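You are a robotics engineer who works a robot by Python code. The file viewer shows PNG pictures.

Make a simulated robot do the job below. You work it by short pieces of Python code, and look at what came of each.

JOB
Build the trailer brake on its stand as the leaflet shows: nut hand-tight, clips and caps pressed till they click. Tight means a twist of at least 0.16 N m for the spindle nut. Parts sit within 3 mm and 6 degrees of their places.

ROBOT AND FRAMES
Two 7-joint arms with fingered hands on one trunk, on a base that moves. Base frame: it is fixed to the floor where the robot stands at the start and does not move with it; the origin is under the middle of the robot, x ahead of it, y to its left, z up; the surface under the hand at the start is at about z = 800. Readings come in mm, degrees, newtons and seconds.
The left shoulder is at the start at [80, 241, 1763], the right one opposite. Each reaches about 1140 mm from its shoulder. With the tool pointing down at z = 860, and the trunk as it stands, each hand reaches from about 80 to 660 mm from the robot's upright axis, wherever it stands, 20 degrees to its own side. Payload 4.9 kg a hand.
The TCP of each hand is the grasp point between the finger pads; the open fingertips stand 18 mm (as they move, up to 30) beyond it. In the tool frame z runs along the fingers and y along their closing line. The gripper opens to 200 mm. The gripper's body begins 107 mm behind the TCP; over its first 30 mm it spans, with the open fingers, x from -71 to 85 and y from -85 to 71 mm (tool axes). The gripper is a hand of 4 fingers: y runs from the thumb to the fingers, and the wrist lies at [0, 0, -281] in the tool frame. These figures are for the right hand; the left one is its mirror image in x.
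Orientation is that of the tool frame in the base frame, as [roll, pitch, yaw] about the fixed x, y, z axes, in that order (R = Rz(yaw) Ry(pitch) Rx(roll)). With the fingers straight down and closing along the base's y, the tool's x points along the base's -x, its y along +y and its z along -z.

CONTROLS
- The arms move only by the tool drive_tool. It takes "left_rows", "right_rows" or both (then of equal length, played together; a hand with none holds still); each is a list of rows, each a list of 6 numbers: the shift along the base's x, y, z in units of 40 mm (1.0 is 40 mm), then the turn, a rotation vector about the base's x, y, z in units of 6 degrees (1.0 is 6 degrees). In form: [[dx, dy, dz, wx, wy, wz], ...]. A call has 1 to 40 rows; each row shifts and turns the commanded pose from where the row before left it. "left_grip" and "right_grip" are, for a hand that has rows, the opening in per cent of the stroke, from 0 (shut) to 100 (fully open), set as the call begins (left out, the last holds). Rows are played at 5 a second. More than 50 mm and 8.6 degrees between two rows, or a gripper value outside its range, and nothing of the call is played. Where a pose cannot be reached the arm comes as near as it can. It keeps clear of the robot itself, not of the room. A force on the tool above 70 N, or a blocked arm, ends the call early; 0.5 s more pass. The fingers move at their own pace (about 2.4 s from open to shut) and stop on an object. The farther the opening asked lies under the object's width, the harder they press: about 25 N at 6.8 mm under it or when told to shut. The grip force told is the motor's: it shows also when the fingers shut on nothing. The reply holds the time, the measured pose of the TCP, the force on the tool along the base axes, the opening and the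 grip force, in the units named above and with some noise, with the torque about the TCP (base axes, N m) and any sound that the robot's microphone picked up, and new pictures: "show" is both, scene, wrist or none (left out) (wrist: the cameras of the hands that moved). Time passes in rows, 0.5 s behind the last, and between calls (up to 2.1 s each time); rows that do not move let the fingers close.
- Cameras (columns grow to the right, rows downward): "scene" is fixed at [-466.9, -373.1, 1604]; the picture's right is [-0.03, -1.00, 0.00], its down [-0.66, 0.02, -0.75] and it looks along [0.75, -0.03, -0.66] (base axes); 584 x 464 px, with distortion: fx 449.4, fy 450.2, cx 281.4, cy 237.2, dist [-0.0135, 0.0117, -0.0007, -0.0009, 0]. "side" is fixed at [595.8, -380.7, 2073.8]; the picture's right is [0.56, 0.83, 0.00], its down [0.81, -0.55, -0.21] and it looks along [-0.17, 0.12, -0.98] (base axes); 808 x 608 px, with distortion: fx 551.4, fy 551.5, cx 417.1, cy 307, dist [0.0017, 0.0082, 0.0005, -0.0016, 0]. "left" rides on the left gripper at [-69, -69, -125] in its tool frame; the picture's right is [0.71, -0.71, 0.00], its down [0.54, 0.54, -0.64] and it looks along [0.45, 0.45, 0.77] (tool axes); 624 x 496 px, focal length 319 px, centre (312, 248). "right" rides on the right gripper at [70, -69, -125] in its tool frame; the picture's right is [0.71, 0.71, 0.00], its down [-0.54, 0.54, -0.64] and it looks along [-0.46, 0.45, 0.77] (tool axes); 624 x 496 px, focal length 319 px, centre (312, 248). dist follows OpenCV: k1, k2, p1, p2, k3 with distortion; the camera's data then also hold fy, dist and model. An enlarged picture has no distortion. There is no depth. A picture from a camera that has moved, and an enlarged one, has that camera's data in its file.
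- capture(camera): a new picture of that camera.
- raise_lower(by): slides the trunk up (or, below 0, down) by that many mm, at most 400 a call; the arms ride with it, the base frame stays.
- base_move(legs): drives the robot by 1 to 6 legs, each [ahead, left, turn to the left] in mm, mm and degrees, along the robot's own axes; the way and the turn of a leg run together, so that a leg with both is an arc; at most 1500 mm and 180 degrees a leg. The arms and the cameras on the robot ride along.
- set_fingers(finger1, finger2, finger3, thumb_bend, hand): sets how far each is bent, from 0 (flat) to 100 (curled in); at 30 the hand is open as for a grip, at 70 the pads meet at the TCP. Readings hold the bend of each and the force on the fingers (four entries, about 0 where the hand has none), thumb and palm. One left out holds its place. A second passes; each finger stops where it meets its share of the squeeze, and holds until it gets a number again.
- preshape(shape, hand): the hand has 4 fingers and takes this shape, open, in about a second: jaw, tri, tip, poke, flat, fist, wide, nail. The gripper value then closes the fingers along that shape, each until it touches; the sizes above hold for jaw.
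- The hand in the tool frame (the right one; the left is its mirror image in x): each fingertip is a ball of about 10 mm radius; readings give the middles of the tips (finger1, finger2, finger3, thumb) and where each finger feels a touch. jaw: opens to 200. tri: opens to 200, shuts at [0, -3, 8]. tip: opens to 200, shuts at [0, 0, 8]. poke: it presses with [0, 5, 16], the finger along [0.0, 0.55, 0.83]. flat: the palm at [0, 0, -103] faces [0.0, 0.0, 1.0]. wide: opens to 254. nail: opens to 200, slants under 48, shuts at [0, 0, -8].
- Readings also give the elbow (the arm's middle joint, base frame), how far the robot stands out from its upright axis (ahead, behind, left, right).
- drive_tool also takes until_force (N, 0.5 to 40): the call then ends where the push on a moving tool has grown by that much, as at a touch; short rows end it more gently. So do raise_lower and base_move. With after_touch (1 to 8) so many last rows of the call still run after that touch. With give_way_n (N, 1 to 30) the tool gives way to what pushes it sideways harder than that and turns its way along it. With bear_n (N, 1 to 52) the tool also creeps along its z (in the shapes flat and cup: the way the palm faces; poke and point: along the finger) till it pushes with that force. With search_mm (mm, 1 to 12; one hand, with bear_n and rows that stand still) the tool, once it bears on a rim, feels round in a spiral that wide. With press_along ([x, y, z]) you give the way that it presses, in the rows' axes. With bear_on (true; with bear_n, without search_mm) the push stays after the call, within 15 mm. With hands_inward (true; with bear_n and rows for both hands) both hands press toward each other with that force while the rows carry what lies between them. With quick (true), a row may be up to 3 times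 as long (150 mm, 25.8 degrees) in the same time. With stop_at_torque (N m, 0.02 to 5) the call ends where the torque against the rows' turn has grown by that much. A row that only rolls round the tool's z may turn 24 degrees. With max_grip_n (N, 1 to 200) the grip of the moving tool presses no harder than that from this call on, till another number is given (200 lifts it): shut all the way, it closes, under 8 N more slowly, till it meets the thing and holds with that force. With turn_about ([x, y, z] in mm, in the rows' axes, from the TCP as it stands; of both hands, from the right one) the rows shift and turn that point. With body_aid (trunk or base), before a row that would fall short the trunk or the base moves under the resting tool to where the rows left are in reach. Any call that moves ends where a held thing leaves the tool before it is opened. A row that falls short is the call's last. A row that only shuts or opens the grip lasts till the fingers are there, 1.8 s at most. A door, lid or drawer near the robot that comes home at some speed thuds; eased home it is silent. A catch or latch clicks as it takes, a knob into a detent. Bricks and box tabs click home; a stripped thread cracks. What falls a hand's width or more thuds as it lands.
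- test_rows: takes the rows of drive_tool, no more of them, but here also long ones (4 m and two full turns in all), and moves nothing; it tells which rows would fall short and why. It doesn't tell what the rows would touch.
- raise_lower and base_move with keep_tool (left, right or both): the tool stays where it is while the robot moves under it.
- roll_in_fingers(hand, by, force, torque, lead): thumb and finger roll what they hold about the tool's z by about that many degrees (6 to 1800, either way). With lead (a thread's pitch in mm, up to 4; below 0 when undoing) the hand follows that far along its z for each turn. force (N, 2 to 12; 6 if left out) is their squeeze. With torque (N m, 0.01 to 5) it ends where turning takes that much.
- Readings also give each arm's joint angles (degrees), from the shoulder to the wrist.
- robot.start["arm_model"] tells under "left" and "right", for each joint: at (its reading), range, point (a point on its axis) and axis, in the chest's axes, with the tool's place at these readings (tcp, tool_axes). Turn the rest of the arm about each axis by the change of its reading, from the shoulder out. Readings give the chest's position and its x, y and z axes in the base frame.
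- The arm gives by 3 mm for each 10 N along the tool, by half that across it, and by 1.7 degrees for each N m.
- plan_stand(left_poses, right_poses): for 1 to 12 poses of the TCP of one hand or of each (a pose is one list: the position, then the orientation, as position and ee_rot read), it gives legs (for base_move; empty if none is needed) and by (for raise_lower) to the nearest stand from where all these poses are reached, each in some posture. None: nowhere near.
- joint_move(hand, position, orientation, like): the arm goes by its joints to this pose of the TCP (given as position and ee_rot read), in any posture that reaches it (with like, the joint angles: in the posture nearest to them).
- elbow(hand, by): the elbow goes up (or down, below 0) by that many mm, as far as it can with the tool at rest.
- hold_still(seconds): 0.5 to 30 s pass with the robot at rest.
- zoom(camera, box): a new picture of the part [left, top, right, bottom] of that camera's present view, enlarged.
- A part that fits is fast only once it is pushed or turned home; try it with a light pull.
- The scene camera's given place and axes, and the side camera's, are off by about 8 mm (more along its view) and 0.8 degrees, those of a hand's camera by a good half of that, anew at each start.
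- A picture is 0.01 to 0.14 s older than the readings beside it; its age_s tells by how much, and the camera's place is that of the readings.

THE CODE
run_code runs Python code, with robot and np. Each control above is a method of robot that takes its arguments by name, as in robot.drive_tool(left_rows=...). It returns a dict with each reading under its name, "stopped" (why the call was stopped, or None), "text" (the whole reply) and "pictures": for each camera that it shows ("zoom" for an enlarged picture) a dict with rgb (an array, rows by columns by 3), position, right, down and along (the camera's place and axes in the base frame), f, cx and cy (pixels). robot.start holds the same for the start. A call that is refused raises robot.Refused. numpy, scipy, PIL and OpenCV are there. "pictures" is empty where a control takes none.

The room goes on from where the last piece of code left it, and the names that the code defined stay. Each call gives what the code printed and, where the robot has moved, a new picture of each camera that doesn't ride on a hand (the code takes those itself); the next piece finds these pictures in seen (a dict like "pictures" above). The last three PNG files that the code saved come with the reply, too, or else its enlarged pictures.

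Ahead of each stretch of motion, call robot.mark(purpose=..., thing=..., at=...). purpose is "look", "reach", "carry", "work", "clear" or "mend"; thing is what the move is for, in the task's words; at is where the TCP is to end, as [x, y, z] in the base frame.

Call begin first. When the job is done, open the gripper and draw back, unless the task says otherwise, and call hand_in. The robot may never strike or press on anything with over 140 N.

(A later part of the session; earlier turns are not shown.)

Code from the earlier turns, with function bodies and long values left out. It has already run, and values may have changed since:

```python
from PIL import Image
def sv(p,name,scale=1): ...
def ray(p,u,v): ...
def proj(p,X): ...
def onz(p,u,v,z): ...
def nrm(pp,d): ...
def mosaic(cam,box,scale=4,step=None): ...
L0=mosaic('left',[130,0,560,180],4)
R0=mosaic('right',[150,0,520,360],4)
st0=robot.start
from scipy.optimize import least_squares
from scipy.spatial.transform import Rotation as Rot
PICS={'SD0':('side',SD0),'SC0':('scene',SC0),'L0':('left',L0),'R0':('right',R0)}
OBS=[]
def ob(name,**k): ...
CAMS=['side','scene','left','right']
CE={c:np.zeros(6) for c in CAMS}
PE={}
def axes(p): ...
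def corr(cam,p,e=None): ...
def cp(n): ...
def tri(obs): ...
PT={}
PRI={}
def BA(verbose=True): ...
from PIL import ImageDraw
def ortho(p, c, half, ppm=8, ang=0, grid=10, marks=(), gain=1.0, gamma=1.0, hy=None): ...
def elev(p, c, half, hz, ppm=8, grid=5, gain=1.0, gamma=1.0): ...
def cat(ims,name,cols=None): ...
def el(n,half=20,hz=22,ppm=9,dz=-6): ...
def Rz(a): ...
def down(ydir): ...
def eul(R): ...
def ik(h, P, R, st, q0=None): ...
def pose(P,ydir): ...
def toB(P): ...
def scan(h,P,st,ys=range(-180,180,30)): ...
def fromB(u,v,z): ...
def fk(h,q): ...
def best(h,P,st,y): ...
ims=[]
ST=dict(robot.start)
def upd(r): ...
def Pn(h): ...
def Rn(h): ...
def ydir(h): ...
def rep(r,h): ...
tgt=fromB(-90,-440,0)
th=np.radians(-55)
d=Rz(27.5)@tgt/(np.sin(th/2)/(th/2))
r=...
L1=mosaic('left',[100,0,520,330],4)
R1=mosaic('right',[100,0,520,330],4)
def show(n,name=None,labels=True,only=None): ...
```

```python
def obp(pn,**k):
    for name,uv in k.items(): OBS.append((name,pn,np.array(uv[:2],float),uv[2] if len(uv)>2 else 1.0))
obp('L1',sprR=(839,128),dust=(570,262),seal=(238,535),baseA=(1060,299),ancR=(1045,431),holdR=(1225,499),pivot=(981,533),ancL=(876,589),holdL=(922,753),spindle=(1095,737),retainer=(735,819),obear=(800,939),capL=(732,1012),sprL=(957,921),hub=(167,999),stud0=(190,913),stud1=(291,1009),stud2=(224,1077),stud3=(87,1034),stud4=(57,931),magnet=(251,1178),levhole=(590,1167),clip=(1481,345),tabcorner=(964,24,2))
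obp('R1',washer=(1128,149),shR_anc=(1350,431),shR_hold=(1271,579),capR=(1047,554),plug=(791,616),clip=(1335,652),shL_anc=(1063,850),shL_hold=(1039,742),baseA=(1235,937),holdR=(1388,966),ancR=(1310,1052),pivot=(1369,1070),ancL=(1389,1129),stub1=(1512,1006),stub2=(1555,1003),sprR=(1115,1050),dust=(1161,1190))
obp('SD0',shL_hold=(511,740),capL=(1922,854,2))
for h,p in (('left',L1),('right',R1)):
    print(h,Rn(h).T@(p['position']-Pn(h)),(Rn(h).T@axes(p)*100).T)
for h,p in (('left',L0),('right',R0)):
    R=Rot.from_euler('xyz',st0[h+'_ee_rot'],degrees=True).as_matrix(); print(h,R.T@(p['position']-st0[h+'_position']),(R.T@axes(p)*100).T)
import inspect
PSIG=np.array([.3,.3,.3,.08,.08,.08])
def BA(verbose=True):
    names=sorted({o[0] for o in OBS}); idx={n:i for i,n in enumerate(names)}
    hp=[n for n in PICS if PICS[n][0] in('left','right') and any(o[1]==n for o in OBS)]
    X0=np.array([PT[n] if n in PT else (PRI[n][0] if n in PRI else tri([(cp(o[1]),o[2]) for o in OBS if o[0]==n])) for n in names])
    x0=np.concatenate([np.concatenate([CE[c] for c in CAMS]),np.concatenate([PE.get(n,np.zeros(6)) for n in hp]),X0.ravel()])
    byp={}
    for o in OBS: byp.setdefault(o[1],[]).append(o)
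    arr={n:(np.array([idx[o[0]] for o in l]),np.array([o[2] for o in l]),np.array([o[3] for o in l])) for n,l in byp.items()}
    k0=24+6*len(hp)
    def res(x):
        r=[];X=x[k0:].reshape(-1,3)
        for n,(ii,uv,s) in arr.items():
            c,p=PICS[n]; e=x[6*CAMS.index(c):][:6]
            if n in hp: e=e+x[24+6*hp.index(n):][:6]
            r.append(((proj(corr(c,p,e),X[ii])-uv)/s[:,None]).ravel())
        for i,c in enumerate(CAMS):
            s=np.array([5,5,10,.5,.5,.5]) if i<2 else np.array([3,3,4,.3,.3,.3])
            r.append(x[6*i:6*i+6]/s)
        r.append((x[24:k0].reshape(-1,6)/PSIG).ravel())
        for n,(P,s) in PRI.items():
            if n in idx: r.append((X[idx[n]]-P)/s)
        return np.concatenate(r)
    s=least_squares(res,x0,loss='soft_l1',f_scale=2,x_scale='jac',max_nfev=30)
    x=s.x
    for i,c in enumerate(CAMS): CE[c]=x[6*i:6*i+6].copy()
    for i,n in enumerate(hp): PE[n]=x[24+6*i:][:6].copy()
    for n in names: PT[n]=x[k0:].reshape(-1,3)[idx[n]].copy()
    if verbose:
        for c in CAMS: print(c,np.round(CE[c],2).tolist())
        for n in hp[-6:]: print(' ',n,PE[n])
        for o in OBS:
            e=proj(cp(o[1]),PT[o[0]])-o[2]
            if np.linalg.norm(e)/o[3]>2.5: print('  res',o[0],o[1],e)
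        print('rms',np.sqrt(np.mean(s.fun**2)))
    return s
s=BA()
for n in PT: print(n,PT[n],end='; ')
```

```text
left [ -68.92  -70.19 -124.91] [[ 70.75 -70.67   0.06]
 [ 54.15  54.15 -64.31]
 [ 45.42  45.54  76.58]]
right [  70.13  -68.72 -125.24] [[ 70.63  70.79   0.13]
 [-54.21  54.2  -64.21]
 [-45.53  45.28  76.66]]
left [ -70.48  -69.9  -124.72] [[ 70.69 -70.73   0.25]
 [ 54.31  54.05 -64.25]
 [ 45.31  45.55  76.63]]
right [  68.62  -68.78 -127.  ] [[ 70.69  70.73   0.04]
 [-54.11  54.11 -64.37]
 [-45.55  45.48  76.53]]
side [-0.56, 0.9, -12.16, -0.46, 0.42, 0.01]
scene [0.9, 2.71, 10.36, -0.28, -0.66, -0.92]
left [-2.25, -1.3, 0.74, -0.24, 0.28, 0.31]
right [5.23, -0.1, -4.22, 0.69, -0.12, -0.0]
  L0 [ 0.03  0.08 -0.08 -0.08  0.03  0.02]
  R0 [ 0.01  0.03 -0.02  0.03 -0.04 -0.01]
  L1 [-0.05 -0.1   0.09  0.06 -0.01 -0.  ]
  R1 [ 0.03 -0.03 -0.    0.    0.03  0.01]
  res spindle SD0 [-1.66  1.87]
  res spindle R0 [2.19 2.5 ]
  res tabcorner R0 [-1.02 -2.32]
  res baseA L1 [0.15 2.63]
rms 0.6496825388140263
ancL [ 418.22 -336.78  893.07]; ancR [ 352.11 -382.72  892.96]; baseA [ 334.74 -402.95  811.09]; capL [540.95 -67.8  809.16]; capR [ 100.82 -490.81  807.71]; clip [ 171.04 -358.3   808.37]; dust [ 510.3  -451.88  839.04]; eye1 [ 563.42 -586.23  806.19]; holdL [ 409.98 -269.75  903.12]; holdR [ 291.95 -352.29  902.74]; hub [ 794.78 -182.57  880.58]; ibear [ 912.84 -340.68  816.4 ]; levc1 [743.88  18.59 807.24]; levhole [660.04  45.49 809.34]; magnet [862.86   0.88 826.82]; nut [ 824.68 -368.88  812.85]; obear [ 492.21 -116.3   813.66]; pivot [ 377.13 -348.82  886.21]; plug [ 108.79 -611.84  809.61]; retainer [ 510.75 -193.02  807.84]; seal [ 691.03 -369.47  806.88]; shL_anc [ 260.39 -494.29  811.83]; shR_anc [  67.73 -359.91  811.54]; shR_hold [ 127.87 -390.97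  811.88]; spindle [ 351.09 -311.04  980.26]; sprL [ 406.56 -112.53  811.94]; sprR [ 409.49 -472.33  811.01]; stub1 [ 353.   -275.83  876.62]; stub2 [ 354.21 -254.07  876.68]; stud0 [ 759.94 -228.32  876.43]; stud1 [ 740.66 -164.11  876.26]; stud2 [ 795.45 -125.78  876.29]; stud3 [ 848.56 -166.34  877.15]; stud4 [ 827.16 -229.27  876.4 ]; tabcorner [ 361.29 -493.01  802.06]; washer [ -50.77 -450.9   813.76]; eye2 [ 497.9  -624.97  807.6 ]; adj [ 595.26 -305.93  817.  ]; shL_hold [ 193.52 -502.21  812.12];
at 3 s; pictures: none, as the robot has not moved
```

```python
C=np.mean([(PT['holdL']+PT['holdR'])/2,PT['spindle']],0)[:2]; print(C,PT['spindle'])
def path(P0,R0,wps,vmax=42.,wmax=8.0,rnd=35.,n=None,ease=2):
    """wps: list of (P,R or None[,extra yaw]) ; returns sampled poses. rotation spread over the segments that name one."""
    pts=[np.array(P0,float)]+[np.array(w[0],float) for w in wps]
    Rs=[R0]; rvs=[]
    for w in wps:
        Rw=Rs[-1] if w[1] is None else w[1]
        if len(w)>2 and w[2] is not None:   # explicit yaw amount (deg), rest by shortest way
            rest=Rot.from_matrix(Rw@(Rz(w[2])@Rs[-1]).T).as_rotvec(); rvs.append((w[2],rest))
        else: rvs.append((0,Rot.from_matrix(Rw@Rs[-1].T).as_rotvec()))
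        Rs.append(Rw)
    T=[max(np.linalg.norm(pts[i+1]-pts[i])/vmax,np.linalg.norm(np.degrees(rvs[i][1])+[0,0,rvs[i][0]])/wmax,1e-3) for i in range(len(wps))]
    cum=np.concatenate([[0],np.cumsum(T)])
    def at(t):
        t=min(max(t,0),cum[-1]); i=min(np.searchsorted(cum,t,side='right')-1,len(wps)-1); s=(t-cum[i])/T[i]
        return pts[i]+s*(pts[i+1]-pts[i]), Rot.from_rotvec(rvs[i][1]*s).as_matrix()@Rz(rvs[i][0]*s)@Rs[i]
    tot=cum[-1]; k=ease if tot>1.5 else 0     # box filter of k rows rounds corners and eases the ends
    N=int(np.ceil(tot+k-1e-6)); N=max(N,1)
    if n: N=n
    out=[]
    for j in range(1,N+1):
        t=j*(tot+k)/N
        ss=[at(t-k*f) for f in np.linspace(0,1,9)]
        out.append((np.mean([s[0] for s in ss],0),Rot.from_matrix([s[1] for s in ss]).mean().as_matrix()))
    return out
def torows(P0,R0,poses):
    rows=[];P,R=P0,R0
    for Q,S in poses:
        rows.append([*((Q-P)/40).tolist(),*(np.degrees(Rot.from_matrix(S@R.T).as_rotvec())/6).tolist()]); P,R=Q,S
    return rows
def mk(h,wps,**k): return torows(Pn(h),Rn(h),path(Pn(h),Rn(h),wps,**k))
def mk2(lw,rw,**k):
    a=mk('left',lw,**k); b=mk('right',rw,**k); n=max(len(a),len(b))
    return mk('left',lw,n=n,**k),mk('right',rw,n=n,**k)
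def drive(h,rows,grip=None,**k):
    a={h+'_rows':rows}
    if grip is not None: a[h+'_grip']=float(grip)
    r=upd(robot.drive_tool(**a,**k)); rep(r,h); return r
def test(h,rows): print(len(rows),'rows:',robot.test_rows(**{h+'_rows':rows})['text'])
robot.mark(purpose='reach',thing='lever',at=[705,15,900])
r=upd(robot.raise_lower(by=-110)); rep(r,'both')
lrows=mk('left',[([600,-150,1080],down(-110),-145),([700,10,930],down(-200),-90)]); test('left',lrows)
rrows=mk('right',[([-110,-230,960],down(35))]); test('right',rrows)
```

```text
[ 351.03 -311.03] [ 351.09 -311.04  980.26]
left t=4.7 P [ 414.2 -434.  1123.6] rot [179.8, -0.2, 125.5] F [0.5, -0.2, -0.5] T [-0.01, 0.02, 0.01] w 199.9 gf 0.0 ff [0.0, 0.0, 0.1, 0.0, 0.0, 0.0] 
    q [-19.8, 25.2, -21.5, 91.7, 9.9, -115.1, 133.7] tips [[-109.9, 0.4, 8.1], [-0.1, 110.5, 8.0], [110.1, 0.0, 7.9], [0.3, -110.0, 7.8]] chest 1655.8
right t=4.7 P [ -29.3 -566.1 1149.2] rot [179.9, 0.0, 125.4] F [0.0, 1.3, -0.8] T [0.0, 0.0, -0.03] w 199.6 gf 0.0 ff [0.0, 0.0, 0.0, 0.0, 0.1, 0.0] 
    q [-73.8, -56.1, 80.0, 117.5, 55.6, -97.5, -78.0] tips [[109.2, -0.7, 8.1], [1.2, 109.1, 7.1], [-109.1, 0.7, 8.1], [-0.1, -109.0, 7.9]] chest 1655.8
32 rows: every row is in reach
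left fingertips at the last pose, as now bent (base frame): [[737.0, 115.0, 921.0], [596.0, 49.0, 921.0], [661.0, -92.0, 921.0], [802.0, -26.0, 921.0]]
12 rows: every row is in reach
right fingertips at the last pose, as now bent (base frame): [[-172.0, -140.0, 951.0], [-20.0, -167.0, 951.0], [-47.0, -318.0, 951.0], [-200.0, -292.0, 951.0]]
at 5 s; pictures: scene, side
```

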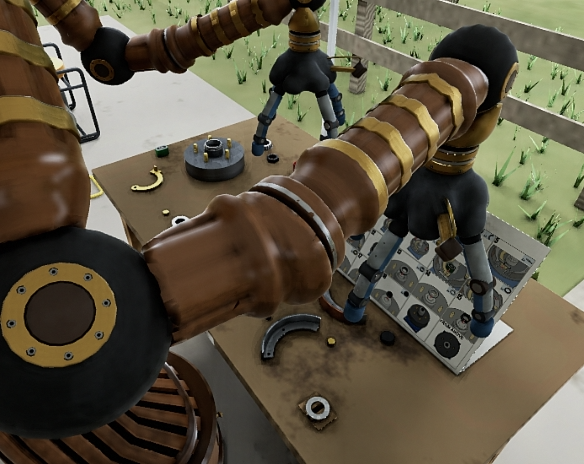

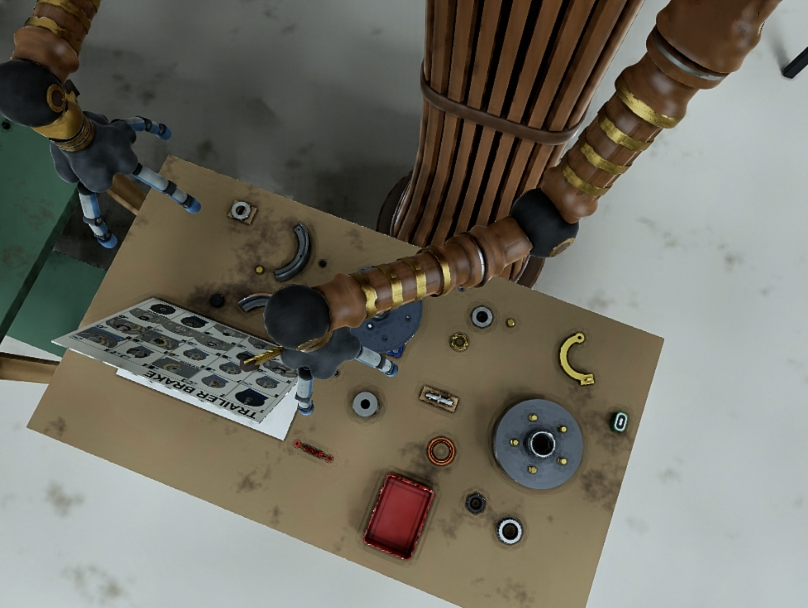

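```python
def drive2(lrows,rrows,lg=None,rg=None,**k):
    a=dict(left_rows=lrows,right_rows=rrows)
    if lg is not None: a['left_grip']=float(lg)
    if rg is not None: a['right_grip']=float(rg)
    r=upd(robot.drive_tool(**a,**k)); rep(r,'both'); return r
def snap(n,h,box=(100,0,520,330),scale=4):
    p=mosaic(h,list(box),scale); PICS[n]=(h,p); p['P']=Pn(h) if h in('left','right') else None; p['R']=Rn(h) if h in('left','right') else None
    if h in('left','right'): print(n,'cam in tool',Rn(h).T@(p['position']-Pn(h)))
    return p
robot.mark(purpose='reach',thing='lever',at=[600,-110,1020])
a,b=mk2([([600,-110,1020],down(-125),-160)],[([-90,-230,960],down(35))])
drive2(a,b,lg=75)
snap('L2','left'); snap('R2','right'); show('L2','a.png'); show('R2','b.png')
```

```text
left t=10.4 P [ 599.3 -108.7 1018.6] rot [-179.9, 0.1, -35.0] F [-0.4, -0.2, -0.1] T [0.04, -0.02, -0.01] w 148.9 gf 0.1 ff [0.0, 0.0, 0.0, 0.0, 0.0, 0.0] 
    q [40.9, -17.3, -34.7, 121.8, -10.3, -107.3, -80.9] tips [[-84.2, -0.1, 8.4], [-0.1, 83.7, 7.8], [84.7, -0.2, 8.5], [-0.1, -85.0, 7.7]] chest 1653.3
right t=10.4 P [ -89.2 -229.6  959.4] rot [180.0, 0.1, 125.0] F [0.2, -0.4, 0.1] T [0.01, -0.02, 0.04] w 199.6 gf 0.0 ff [0.0, 0.1, 0.0, 0.1, 0.1, 0.0] 
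    q [-15.7, -58.8, 25.9, 128.7, 22.9, -74.0, -94.7] tips [[109.2, -0.7, 8.1], [1.2, 109.1, 7.1], [-109.1, 0.7, 8.1], [-0.1, -109.0, 7.9]] chest 1653.3
   | left joints allow a turn about the tool's z of: [100.0, -300.0] | right joints allow a turn about the tool's z of: [60.0, -90.0]
L2 cam in tool [ -70.18  -69.28 -124.86]
R2 cam in tool [  69.32  -67.4  -122.92]
at 10 s; pictures: scene, side, a.png, b.png
```

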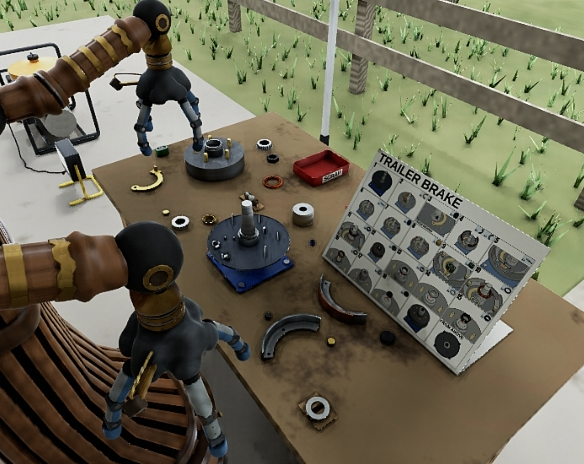

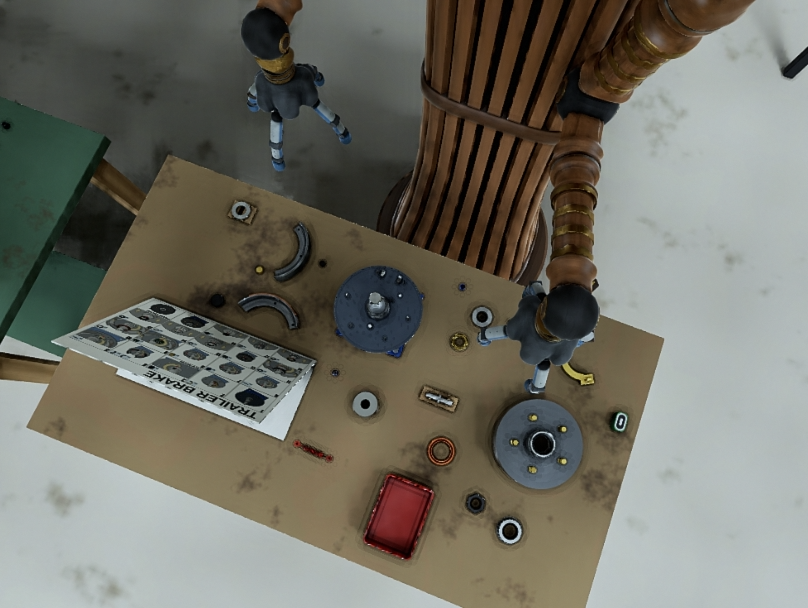

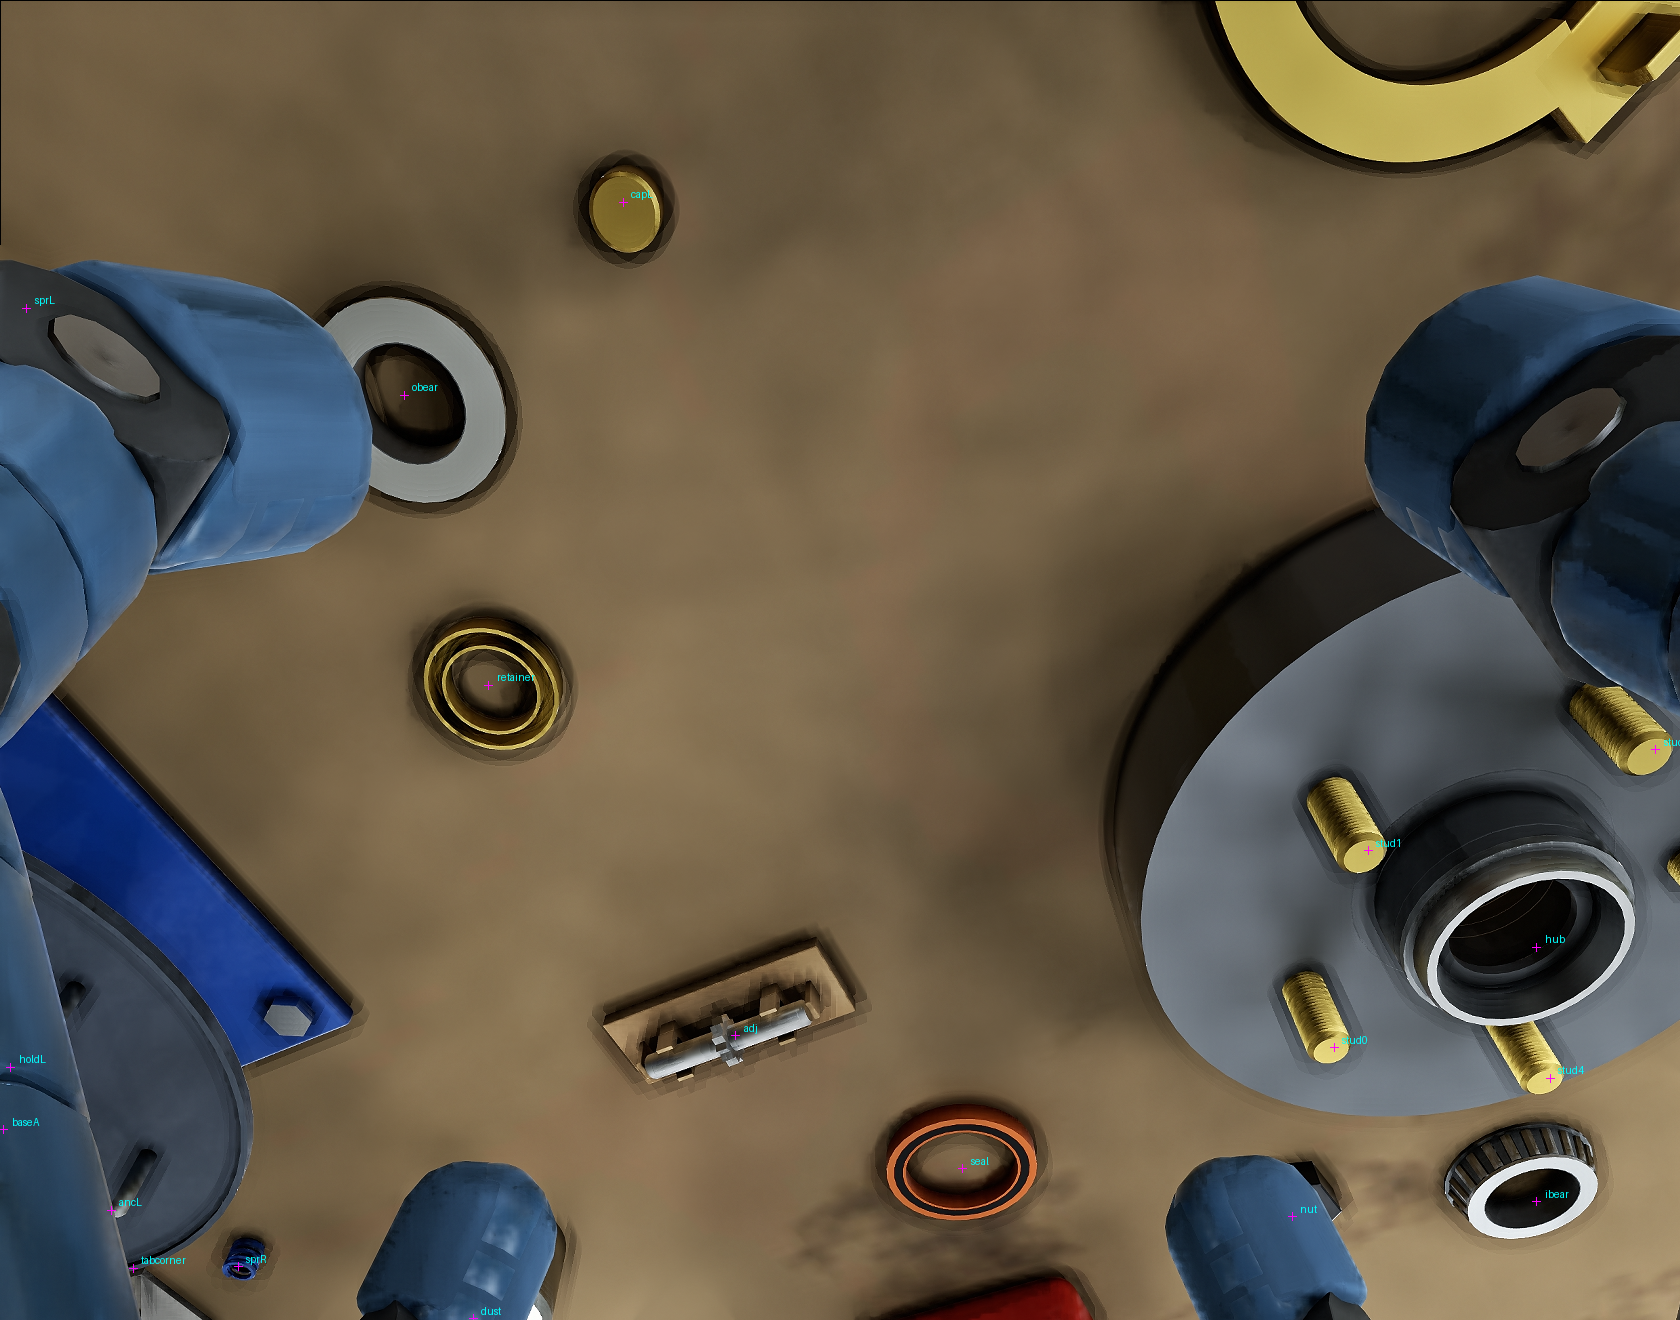

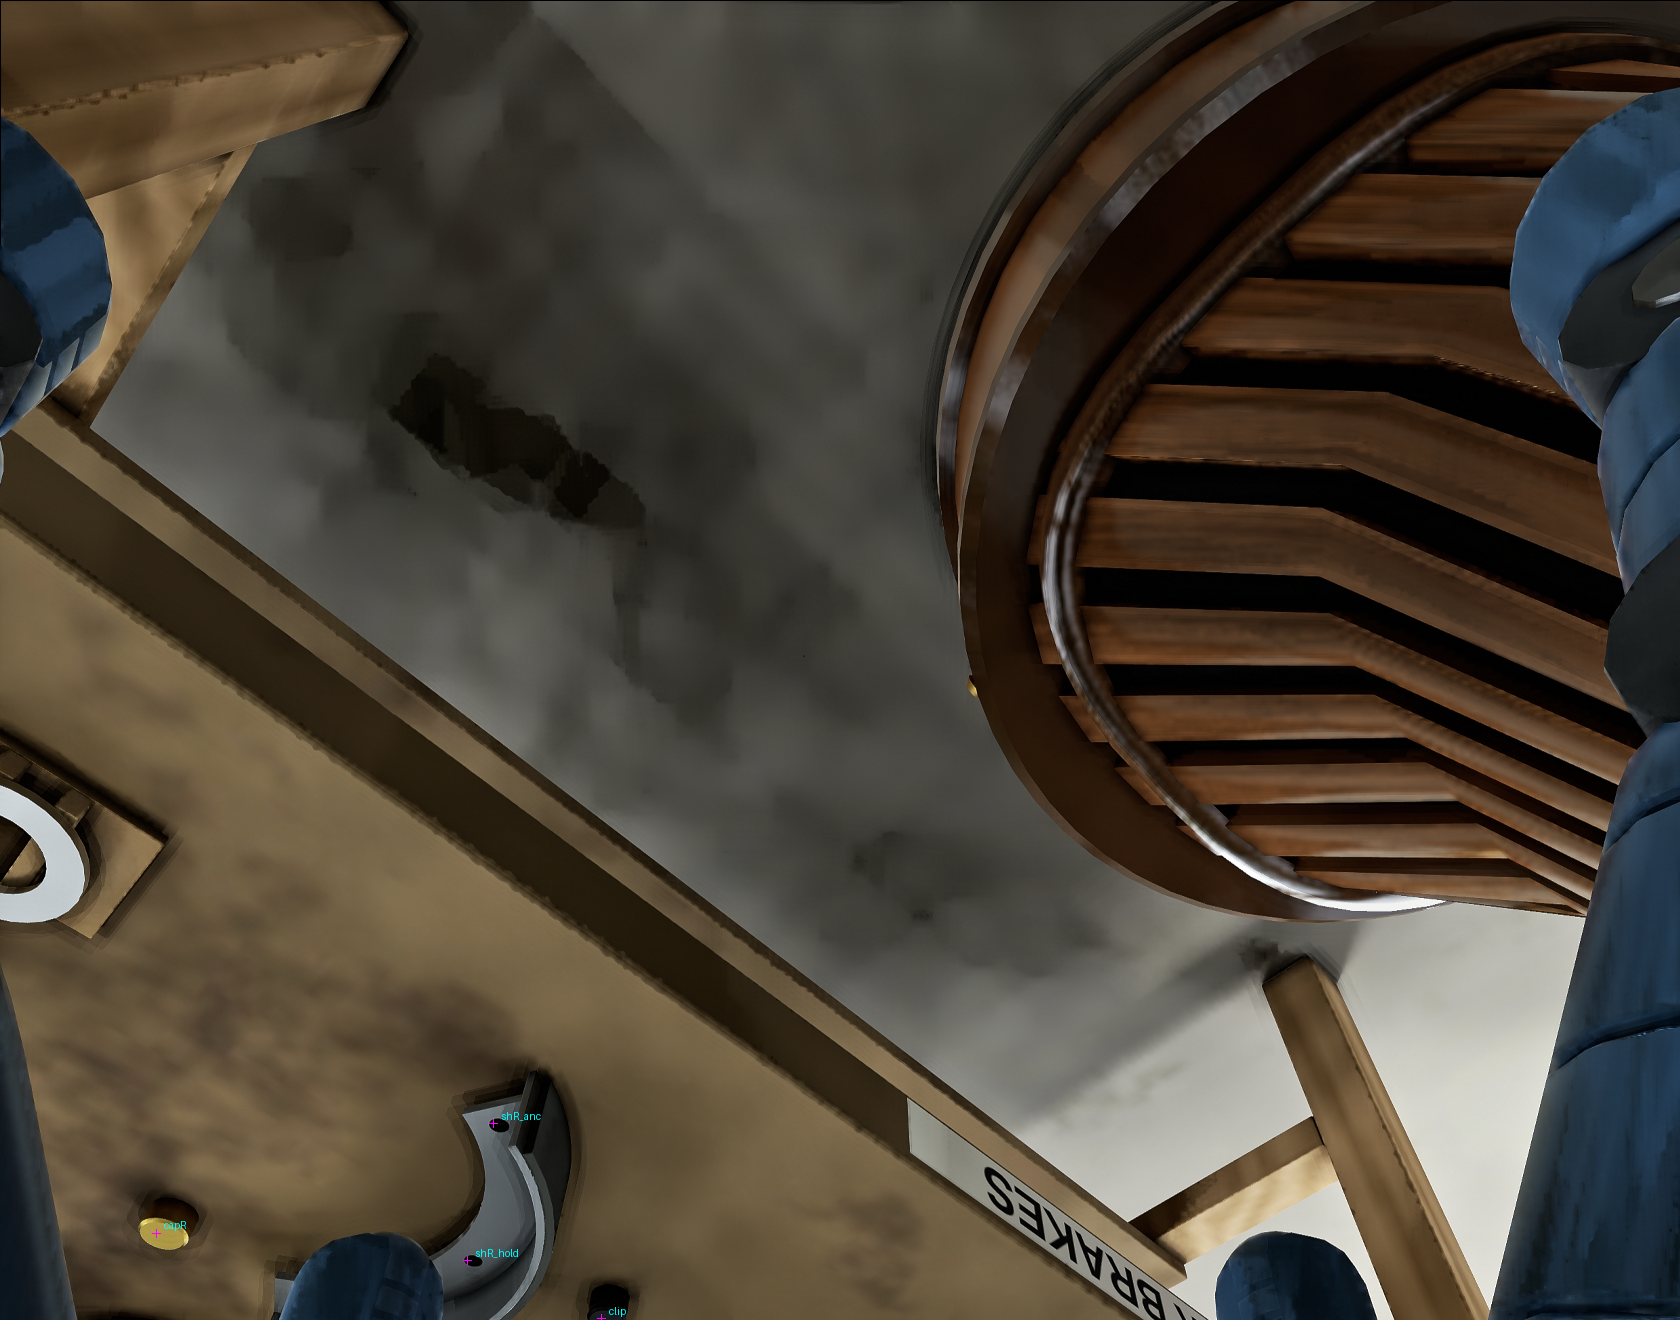

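```python
obp('L2',capL=(624,213,1.5),obear=(407,403,2),retainer=(491,689,1.5),seal=(962,1169),stud0=(1329,1050),stud1=(1362,856),stud2=(1648,757),stud4=(1544,1081),hub=(1531,948,1.5),ibear=(1532,1198),sprR=(241,1268,1.5),ancL=(118,1212,2))
obp('R2',shR_anc=(499,1125),shR_hold=(473,1261),capR=(163,1234))
s=BA()
for n in ['spindle','pivot','holdL','holdR','ancL','ancR','levhole','levc1']: print(n,PT[n])
MT={'left':np.array([[.7071,.5417,.4545],[-.7071,.5417,.4545],[0,-.6428,.7660]]),'right':np.array([[.7071,-.5417,-.4545],[.7071,.5417,.4545],[0,-.6428,.7660]])}
CO={'left':np.array([-69.3,-69.3,-125.]),'right':np.array([69.3,-69.3,-125.])}
def tcpcam(h,p=None):
    p=p or robot.capture(camera=h)['pictures'][h]
    R=Rot.from_matrix(axes(p)@MT[h].T).as_matrix(); return p['position']-R@CO[h],R
for h in ('left','right'): P,R=tcpcam(h); print(h,P,eul(R),Pn(h))
# lever frame on the bench from the plan view
def lv(x,y): return np.array([705,15,0])+Rz(-20)@[x,y,0]
SD1=mosaic('side',[545,320,610,395],6); PICS['SD1']=('side',SD1)
cat([ortho(cp('L0'),[703,13,809.3],70,6,ang=-20),ortho(cp('SC0'),[703,13,809.3],70,6,ang=-20)],'a.png')
```

```text
side [-2.55, 2.29, -14.77, -0.41, 0.47, 0.15]
scene [0.88, 2.56, 7.34, -0.34, -0.59, -0.79]
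left [-2.04, -2.5, -1.21, -0.34, 0.23, 0.46]
right [4.1, -1.47, -6.12, 0.71, -0.18, 0.15]
  L0 [ 0.01  0.07 -0.06 -0.08  0.01  0.01]
  R0 [ 0.05  0.04 -0.    0.03 -0.01 -0.  ]
  L1 [-0.06 -0.18  0.15  0.12 -0.01  0.  ]
  R1 [ 0.02 -0.02  0.01 -0.    0.03  0.  ]
  L2 [ 0.03  0.08 -0.1  -0.05  0.01  0.02]
  R2 [-0.04 -0.03 -0.04  0.01 -0.04  0.01]
  res spindle SD0 [-1.63  1.94]
  res spindle R0 [2.28 2.49]
  res tabcorner R0 [-1.02 -2.33]
  res baseA L1 [0.13 2.68]
rms 0.6387338707440667
spindle [ 350.54 -312.18  980.  ]
pivot [ 376.47 -350.05  885.61]
holdL [ 409.62 -270.88  902.61]
holdR [ 291.06 -353.32  902.25]
ancL [ 417.78 -338.06  892.35]
ancR [ 351.3  -383.98  892.36]
levhole [661.12  44.74 808.54]
levc1 [745.16  17.56 806.32]
left [ 598.91 -107.94 1018.3 ] [-179.78    0.11  -34.87] [ 599.3 -108.7 1018.6]
right [ -87.49 -228.15  957.41] [179.84   0.02 125.  ] [ -89.2 -229.6  959.4]
at 10 s; pictures: a.png
```

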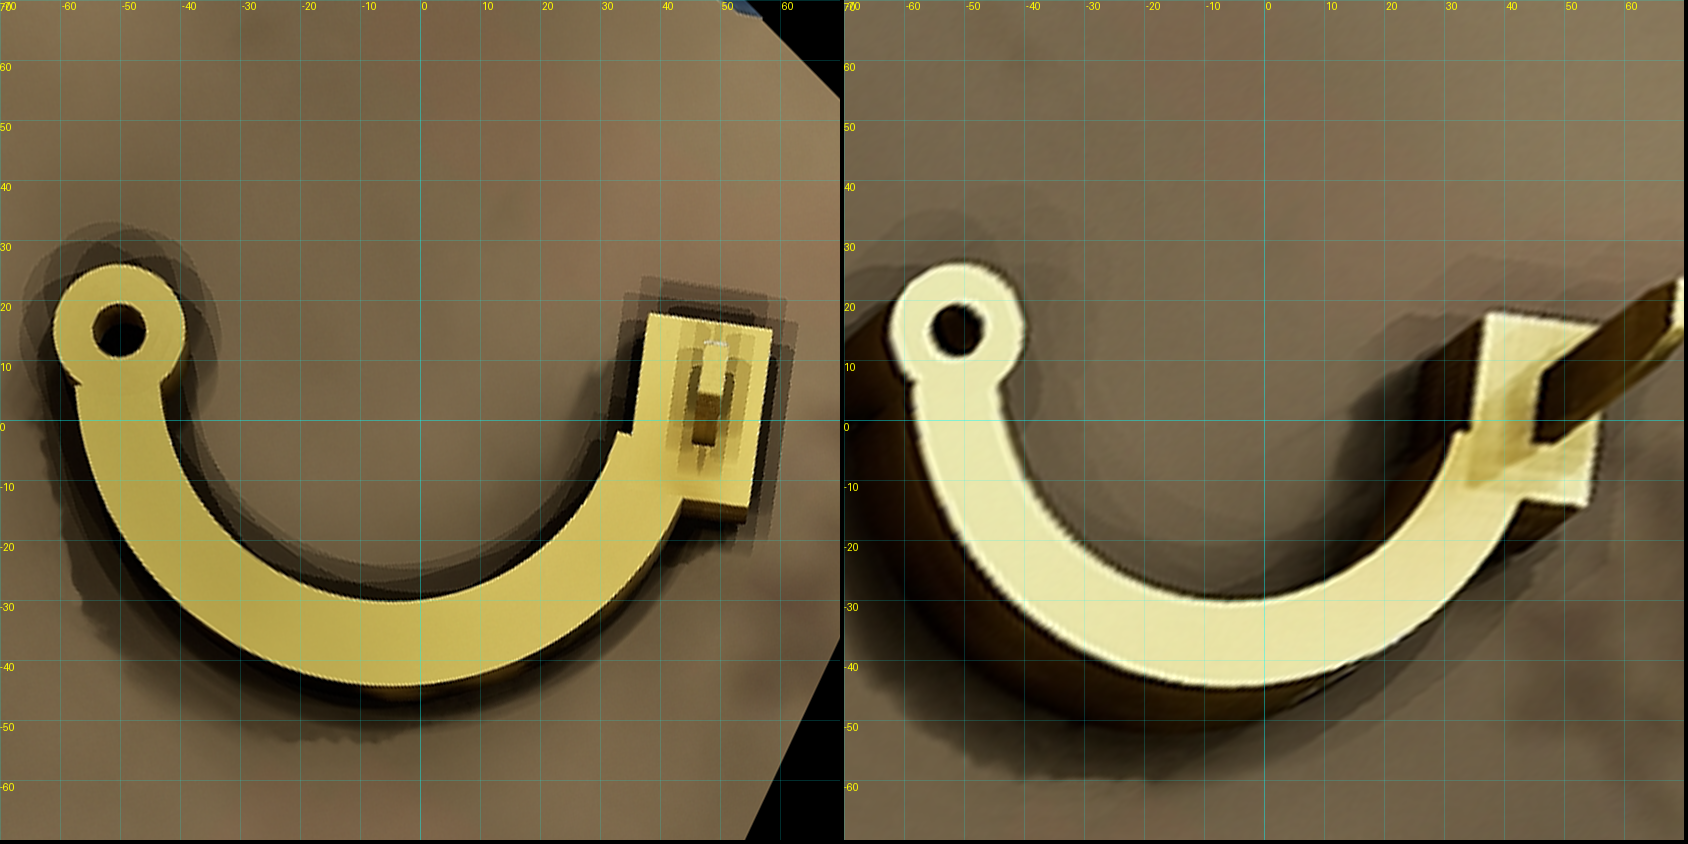

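```python
robot.mark(purpose='reach',thing='lever',at=[702,9,819])
r=upd(robot.preshape(shape='tip',hand='left')); rep(r,'left'); print('idle right',Pn('right'),tcpcam('right')[0],eul(tcpcam('right')[1]),ST['right_ee_rot'])
rows=mk('left',[([702,9,930],down(-200.1),-75),([702,9,875],None)])
drive('left',rows,grip=65); print('idle right',Pn('right'),tcpcam('right')[0],eul(tcpcam('right')[1]),ST['right_ee_rot'])
snap('L3','left',box=(60,0,560,400),scale=3); show('L3','a.png')
print(tcpcam('left')[0])
```

```text
left t=11.3 P [ 599.2 -108.7 1018.7] rot [-179.9, 0.1, -35.0] F [0.1, -0.3, 0.3] T [-0.01, 0.02, -0.01] w 199.8 gf 0.0 ff [0.1, 0.1, 0.2, 0.1, 0.0, 0.1] 
    q [40.9, -17.3, -34.7, 121.8, -10.3, -107.3, -80.9] tips [[-144.4, 0.0, -11.1], [0.2, 109.9, 8.2], [142.4, -0.1, -8.7], [0.1, -110.2, 9.3]] chest 1653.3
idle right [ -87.3 -229.4  958.8] [ -88.32 -227.65  960.12] [179.95   0.04 125.04] [180.0, 0.1, 125.0]
left t=14.4 P [702.7   8.3 875.7] rot [179.9, 0.0, -110.0] F [0.2, -0.8, 0.4] T [0.05, -0.01, -0.02] w 129.5 gf 0.1 ff [0.0, 0.0, 0.0, 0.1, 0.1, 0.0] 
    q [31.5, -15.4, -5.6, 103.4, -1.6, -88.1, -171.6] tips [[-137.9, -0.1, -6.5], [0.0, 74.6, 7.5], [144.0, -0.2, -10.0], [0.7, -75.6, 7.8]] chest 1653.8
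   | left joints allow a turn about the tool's z of: [0.0, -360.0]
idle right [ -87.2 -229.2  958.9] [ -88.34 -227.47  960.21] [179.96   0.05 125.04] [180.0, 0.1, 125.0]
L3 cam in tool [ -70.03  -68.79 -125.02]
[702.7    9.45 875.46]
at 14 s; pictures: scene, side, a.png
```

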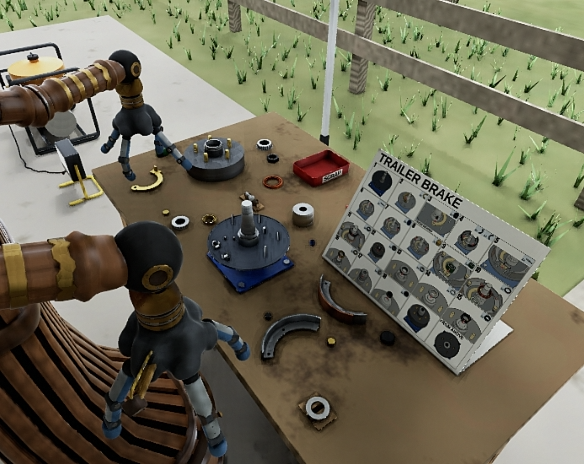

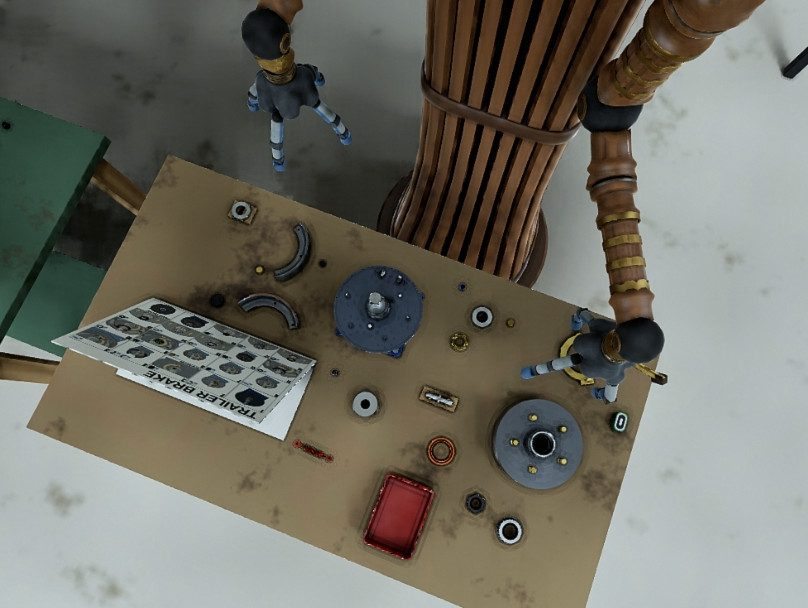

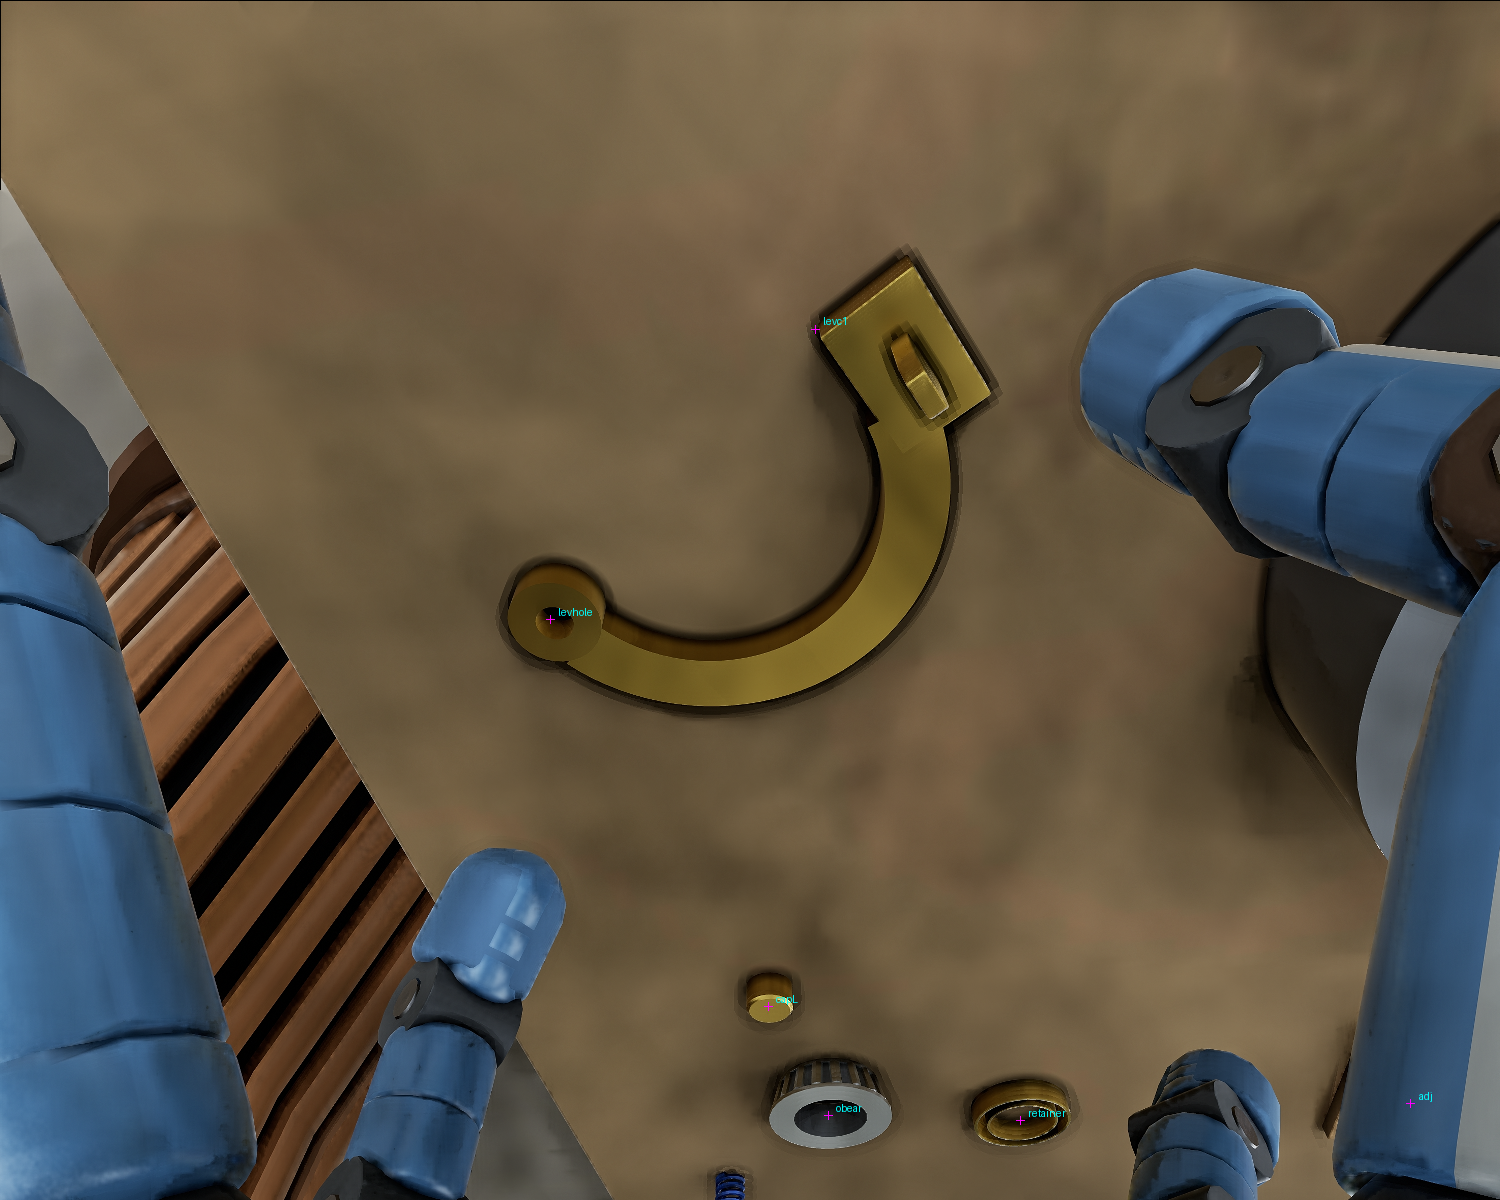

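```python
PSIG=np.array([.7,.7,.7,.09,.09,.09])
obp('L3',levhole=(555,622),capL=(770,1009),obear=(830,1118),retainer=(1020,1124),levc1=(822,338))
OBS[:]=[o for o in OBS if not(o[0]=='levc1' and o[1]=='SC0')]
s=BA()
for n in ['spindle','pivot','holdL','holdR','ancL','ancR','levhole','levc1','capL','obear']: print(n,PT[n])
print(ST['left_bend'],ST['right_bend'])
def fkw(h):
    p,R,_=fk(h,ST[h+'_joint angles']); A=np.array(ST['chest axes']).T
    return A@p+ST['chest position'],A@R
print(fkw('left')[0],Pn('left'),tcpcam('left')[0])
def tool_of(n):
    h,p=PICS[n]; q=corr(h,p,PE.get(n,np.zeros(6))); return tcpcam(h,q)
print(tool_of('L3')[0])
ortho(cp('L3'),[702,9,808],85,6,ang=-20.1,marks=[tool_of('L3')[0]]).save('a.png')
```

```text
side [-2.46, 2.47, -13.32, -0.41, 0.46, 0.14]
scene [0.68, 2.11, 8.98, -0.34, -0.58, -0.81]
left [-2.33, -2.3, -0.93, -0.3, 0.26, 0.41]
right [4.09, -1.07, -5.31, 0.69, -0.18, 0.13]
  R0 [ 0.15 -0.04 -0.11  0.06 -0.01 -0.01]
  L1 [-0.11 -0.52  0.45  0.08 -0.02  0.04]
  R1 [ 0.2  -0.08  0.18 -0.    0.04  0.01]
  L2 [ 0.16  0.34 -0.05 -0.07 -0.01  0.04]
  R2 [-0.16  0.07 -0.2  -0.01 -0.04  0.01]
  L3 [-0.41 -0.18 -0.18  0.03  0.02 -0.08]
  res spindle SD0 [-1.55  2.  ]
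  res spindle R0 [2.17 2.38]
  res tabcorner R0 [-1.04 -2.32]
  res baseA L1 [0.17 2.65]
rms 0.6207777464132431
spindle [ 350.91 -312.32  980.1 ]
pivot [ 376.8  -350.15  885.91]
holdL [ 409.86 -271.1   902.89]
holdR [ 291.53 -353.43  902.5 ]
ancL [ 418.03 -338.17  892.66]
ancR [ 351.69 -384.04  892.65]
levhole [661.01  44.16 808.81]
levc1 [744.74  16.85 808.88]
capL [541.38 -69.04 808.72]
obear [ 492.5  -117.48  813.13]
[0.0, 44.0, 0.0, 44.0] [30.0, 30.0, 30.0, 30.0]
[703.77  10.66 874.85] [702.7   8.3 875.7] [702.7    9.45 875.46]
[702.84   9.9  875.44]
at 14 s; pictures: a.png
```

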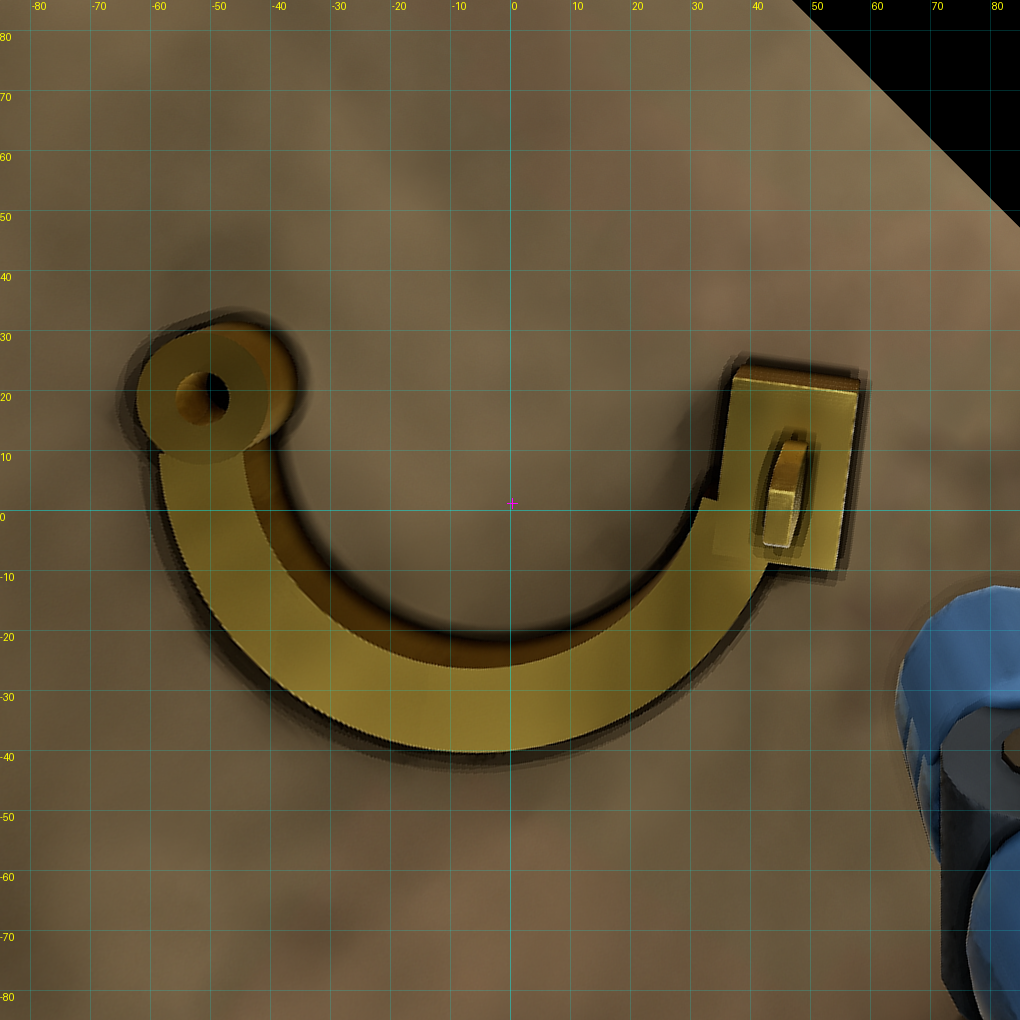

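```python
EST={'left':[np.array([702.8,9.6,875.4]),down(-200.1),0.1],'right':[np.array([-87.8,-228.6,959.3]),down(35),0.25]}
def Pe(h): return EST[h][0].copy()
def Re(h): return EST[h][1].copy()
def meas(h):
    P,R=tcpcam(h); return (P+Pn(h))/2, Rot.from_matrix([R,Rn(h)]).mean().as_matrix()
def track(h,rows,trust=True):
    P,R,v=EST[h]; d=0
    for r in rows:
        P=P+40*np.array(r[:3]); R=Rot.from_rotvec(np.radians(6*np.array(r[3:]))).as_matrix()@R; d+=40*np.linalg.norm(r[:3])+12*np.linalg.norm(r[3:])
    Pm,Rm=meas(h); v=v+(0.002*d)**2+0.01
    if not trust or np.linalg.norm(Pm-P)>2.5: P,v=Pm,0.25
    else:
        k=v/(v+0.35); P=P+k*(Pm-P); v=(1-k)*v
    e=Rot.from_matrix(Rm@R.T).as_rotvec()
    if np.degrees(np.linalg.norm(e))>0.45: R=Rm
    EST[h]=[P,R,v]
    print('   est',h,P,'meas',Pm,'rot err',np.degrees(e))
def mk(h,wps,**k): return torows(Pe(h),Re(h),path(Pe(h),Re(h),wps,**k))
def drive(h,rows,grip=None,**k):
    a={h+'_rows':rows}
    if grip is not None: a[h+'_grip']=float(grip)
    r=upd(robot.drive_tool(**a,**k)); rep(r,h)
    track(h,rows,trust=not r.get('stopped') and not any(x in k for x in('bear_n','give_way_n','turn_about'))); return r
def drive2(lrows,rrows,lg=None,rg=None,**k):
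    a=dict(left_rows=lrows,right_rows=rrows)
    if lg is not None: a['left_grip']=float(lg)
    if rg is not None: a['right_grip']=float(rg)
    r=upd(robot.drive_tool(**a,**k)); rep(r,'both'); track('left',lrows,not r.get('stopped')); track('right',rrows,not r.get('stopped')); return r
def rep(r,h):
    extra=[l for l in r['text'].split('\n') if (not l.startswith(('left_','right_','time:','trunk travel','robot x','stands out','chest '))) or 'touch' in l or 'mean' in l]
    for hh in ([h] if h in('left','right') else ['left','right']):
        print(hh,'t=%.1f'%ST['time'],'P',Pn(hh),'rot',ST[hh+'_ee_rot'],'F',ST[hh+'_ft_force'],'T',ST[hh+'_ft_torque'],'w',ST[hh+'_grip_width'],'gf',ST[hh+'_gripper_force'],'ff',ST[hh+'_finger forces'],'\n    q',ST[hh+'_joint angles'],'tips',ST[hh+'_fingertips'],'chest',ST['chest position'][2])
    if r.get('stopped'): print('STOPPED',r['stopped'])
    if extra: print('   |',' | '.join(extra))
Z=[0,0,0,0,0,0]
def dz(mm,n=1): return [[0,0,mm/40/n,0,0,0] for _ in range(n)]
robot.mark(purpose='reach',thing='lever',at=[701.1,9.3,818])
drive('left',mk('left',[([701.1,9.3,824],None)],vmax=20),grip=62)
drive('left',dz(-10,7),until_force=2.5)
```

```text
left t=15.9 P [701.3   8.6 823.2] rot [-180.0, 0.0, -110.0] F [0.5, 0.0, -0.4] T [0.02, -0.03, 0.0] w 123.9 gf 0.1 ff [0.1, 0.0, 0.0, 0.0, 0.0, 0.0] 
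    q [30.7, -14.4, -5.0, 95.3, -1.4, -81.0, -171.2] tips [[-146.1, 0.0, -13.4], [-0.4, 72.2, 8.6], [137.0, 0.5, -5.4], [0.2, -71.6, 7.6]] chest 1653.7
   | left joints allow a turn about the tool's z of: [0.0, -360.0]
   est left [701.21   9.36 823.92] meas [701.51   9.55 823.68] rot err [ 0.05 -0.02  0.06]
left t=17.4 P [700.2   7.9 818.7] rot [179.9, 0.0, -110.0] F [0.2, -0.9, 0.5] T [0.0, 0.04, -0.01] w 123.9 gf 0.1 ff [0.0, 0.4, 0.0, 0.0, 0.0, 0.0] 
    q [32.9, -14.2, -6.7, 94.5, -1.8, -80.4, -171.7] tips [[-146.1, 0.0, -13.4], [-0.4, 72.2, 8.6], [144.1, -0.3, -11.4], [0.2, -71.6, 7.6]] chest 1652.8
STOPPED stopped in row 5 (left hand): the force on the tool changed by as much as was asked; the commanded pose now lies on the row's line, as far along as the tool got
   | left joints allow a turn about the tool's z of: [0.0, -360.0] | stopped in row 5 (left hand): the force on the tool changed by as much as was asked; the commanded pose now lies on the row's line, as far along as the tool got
   est left [700.62   8.63 819.03] meas [700.62   8.63 819.03] rot err [0.06 0.02 0.07]
at 17 s; pictures: scene, side
```

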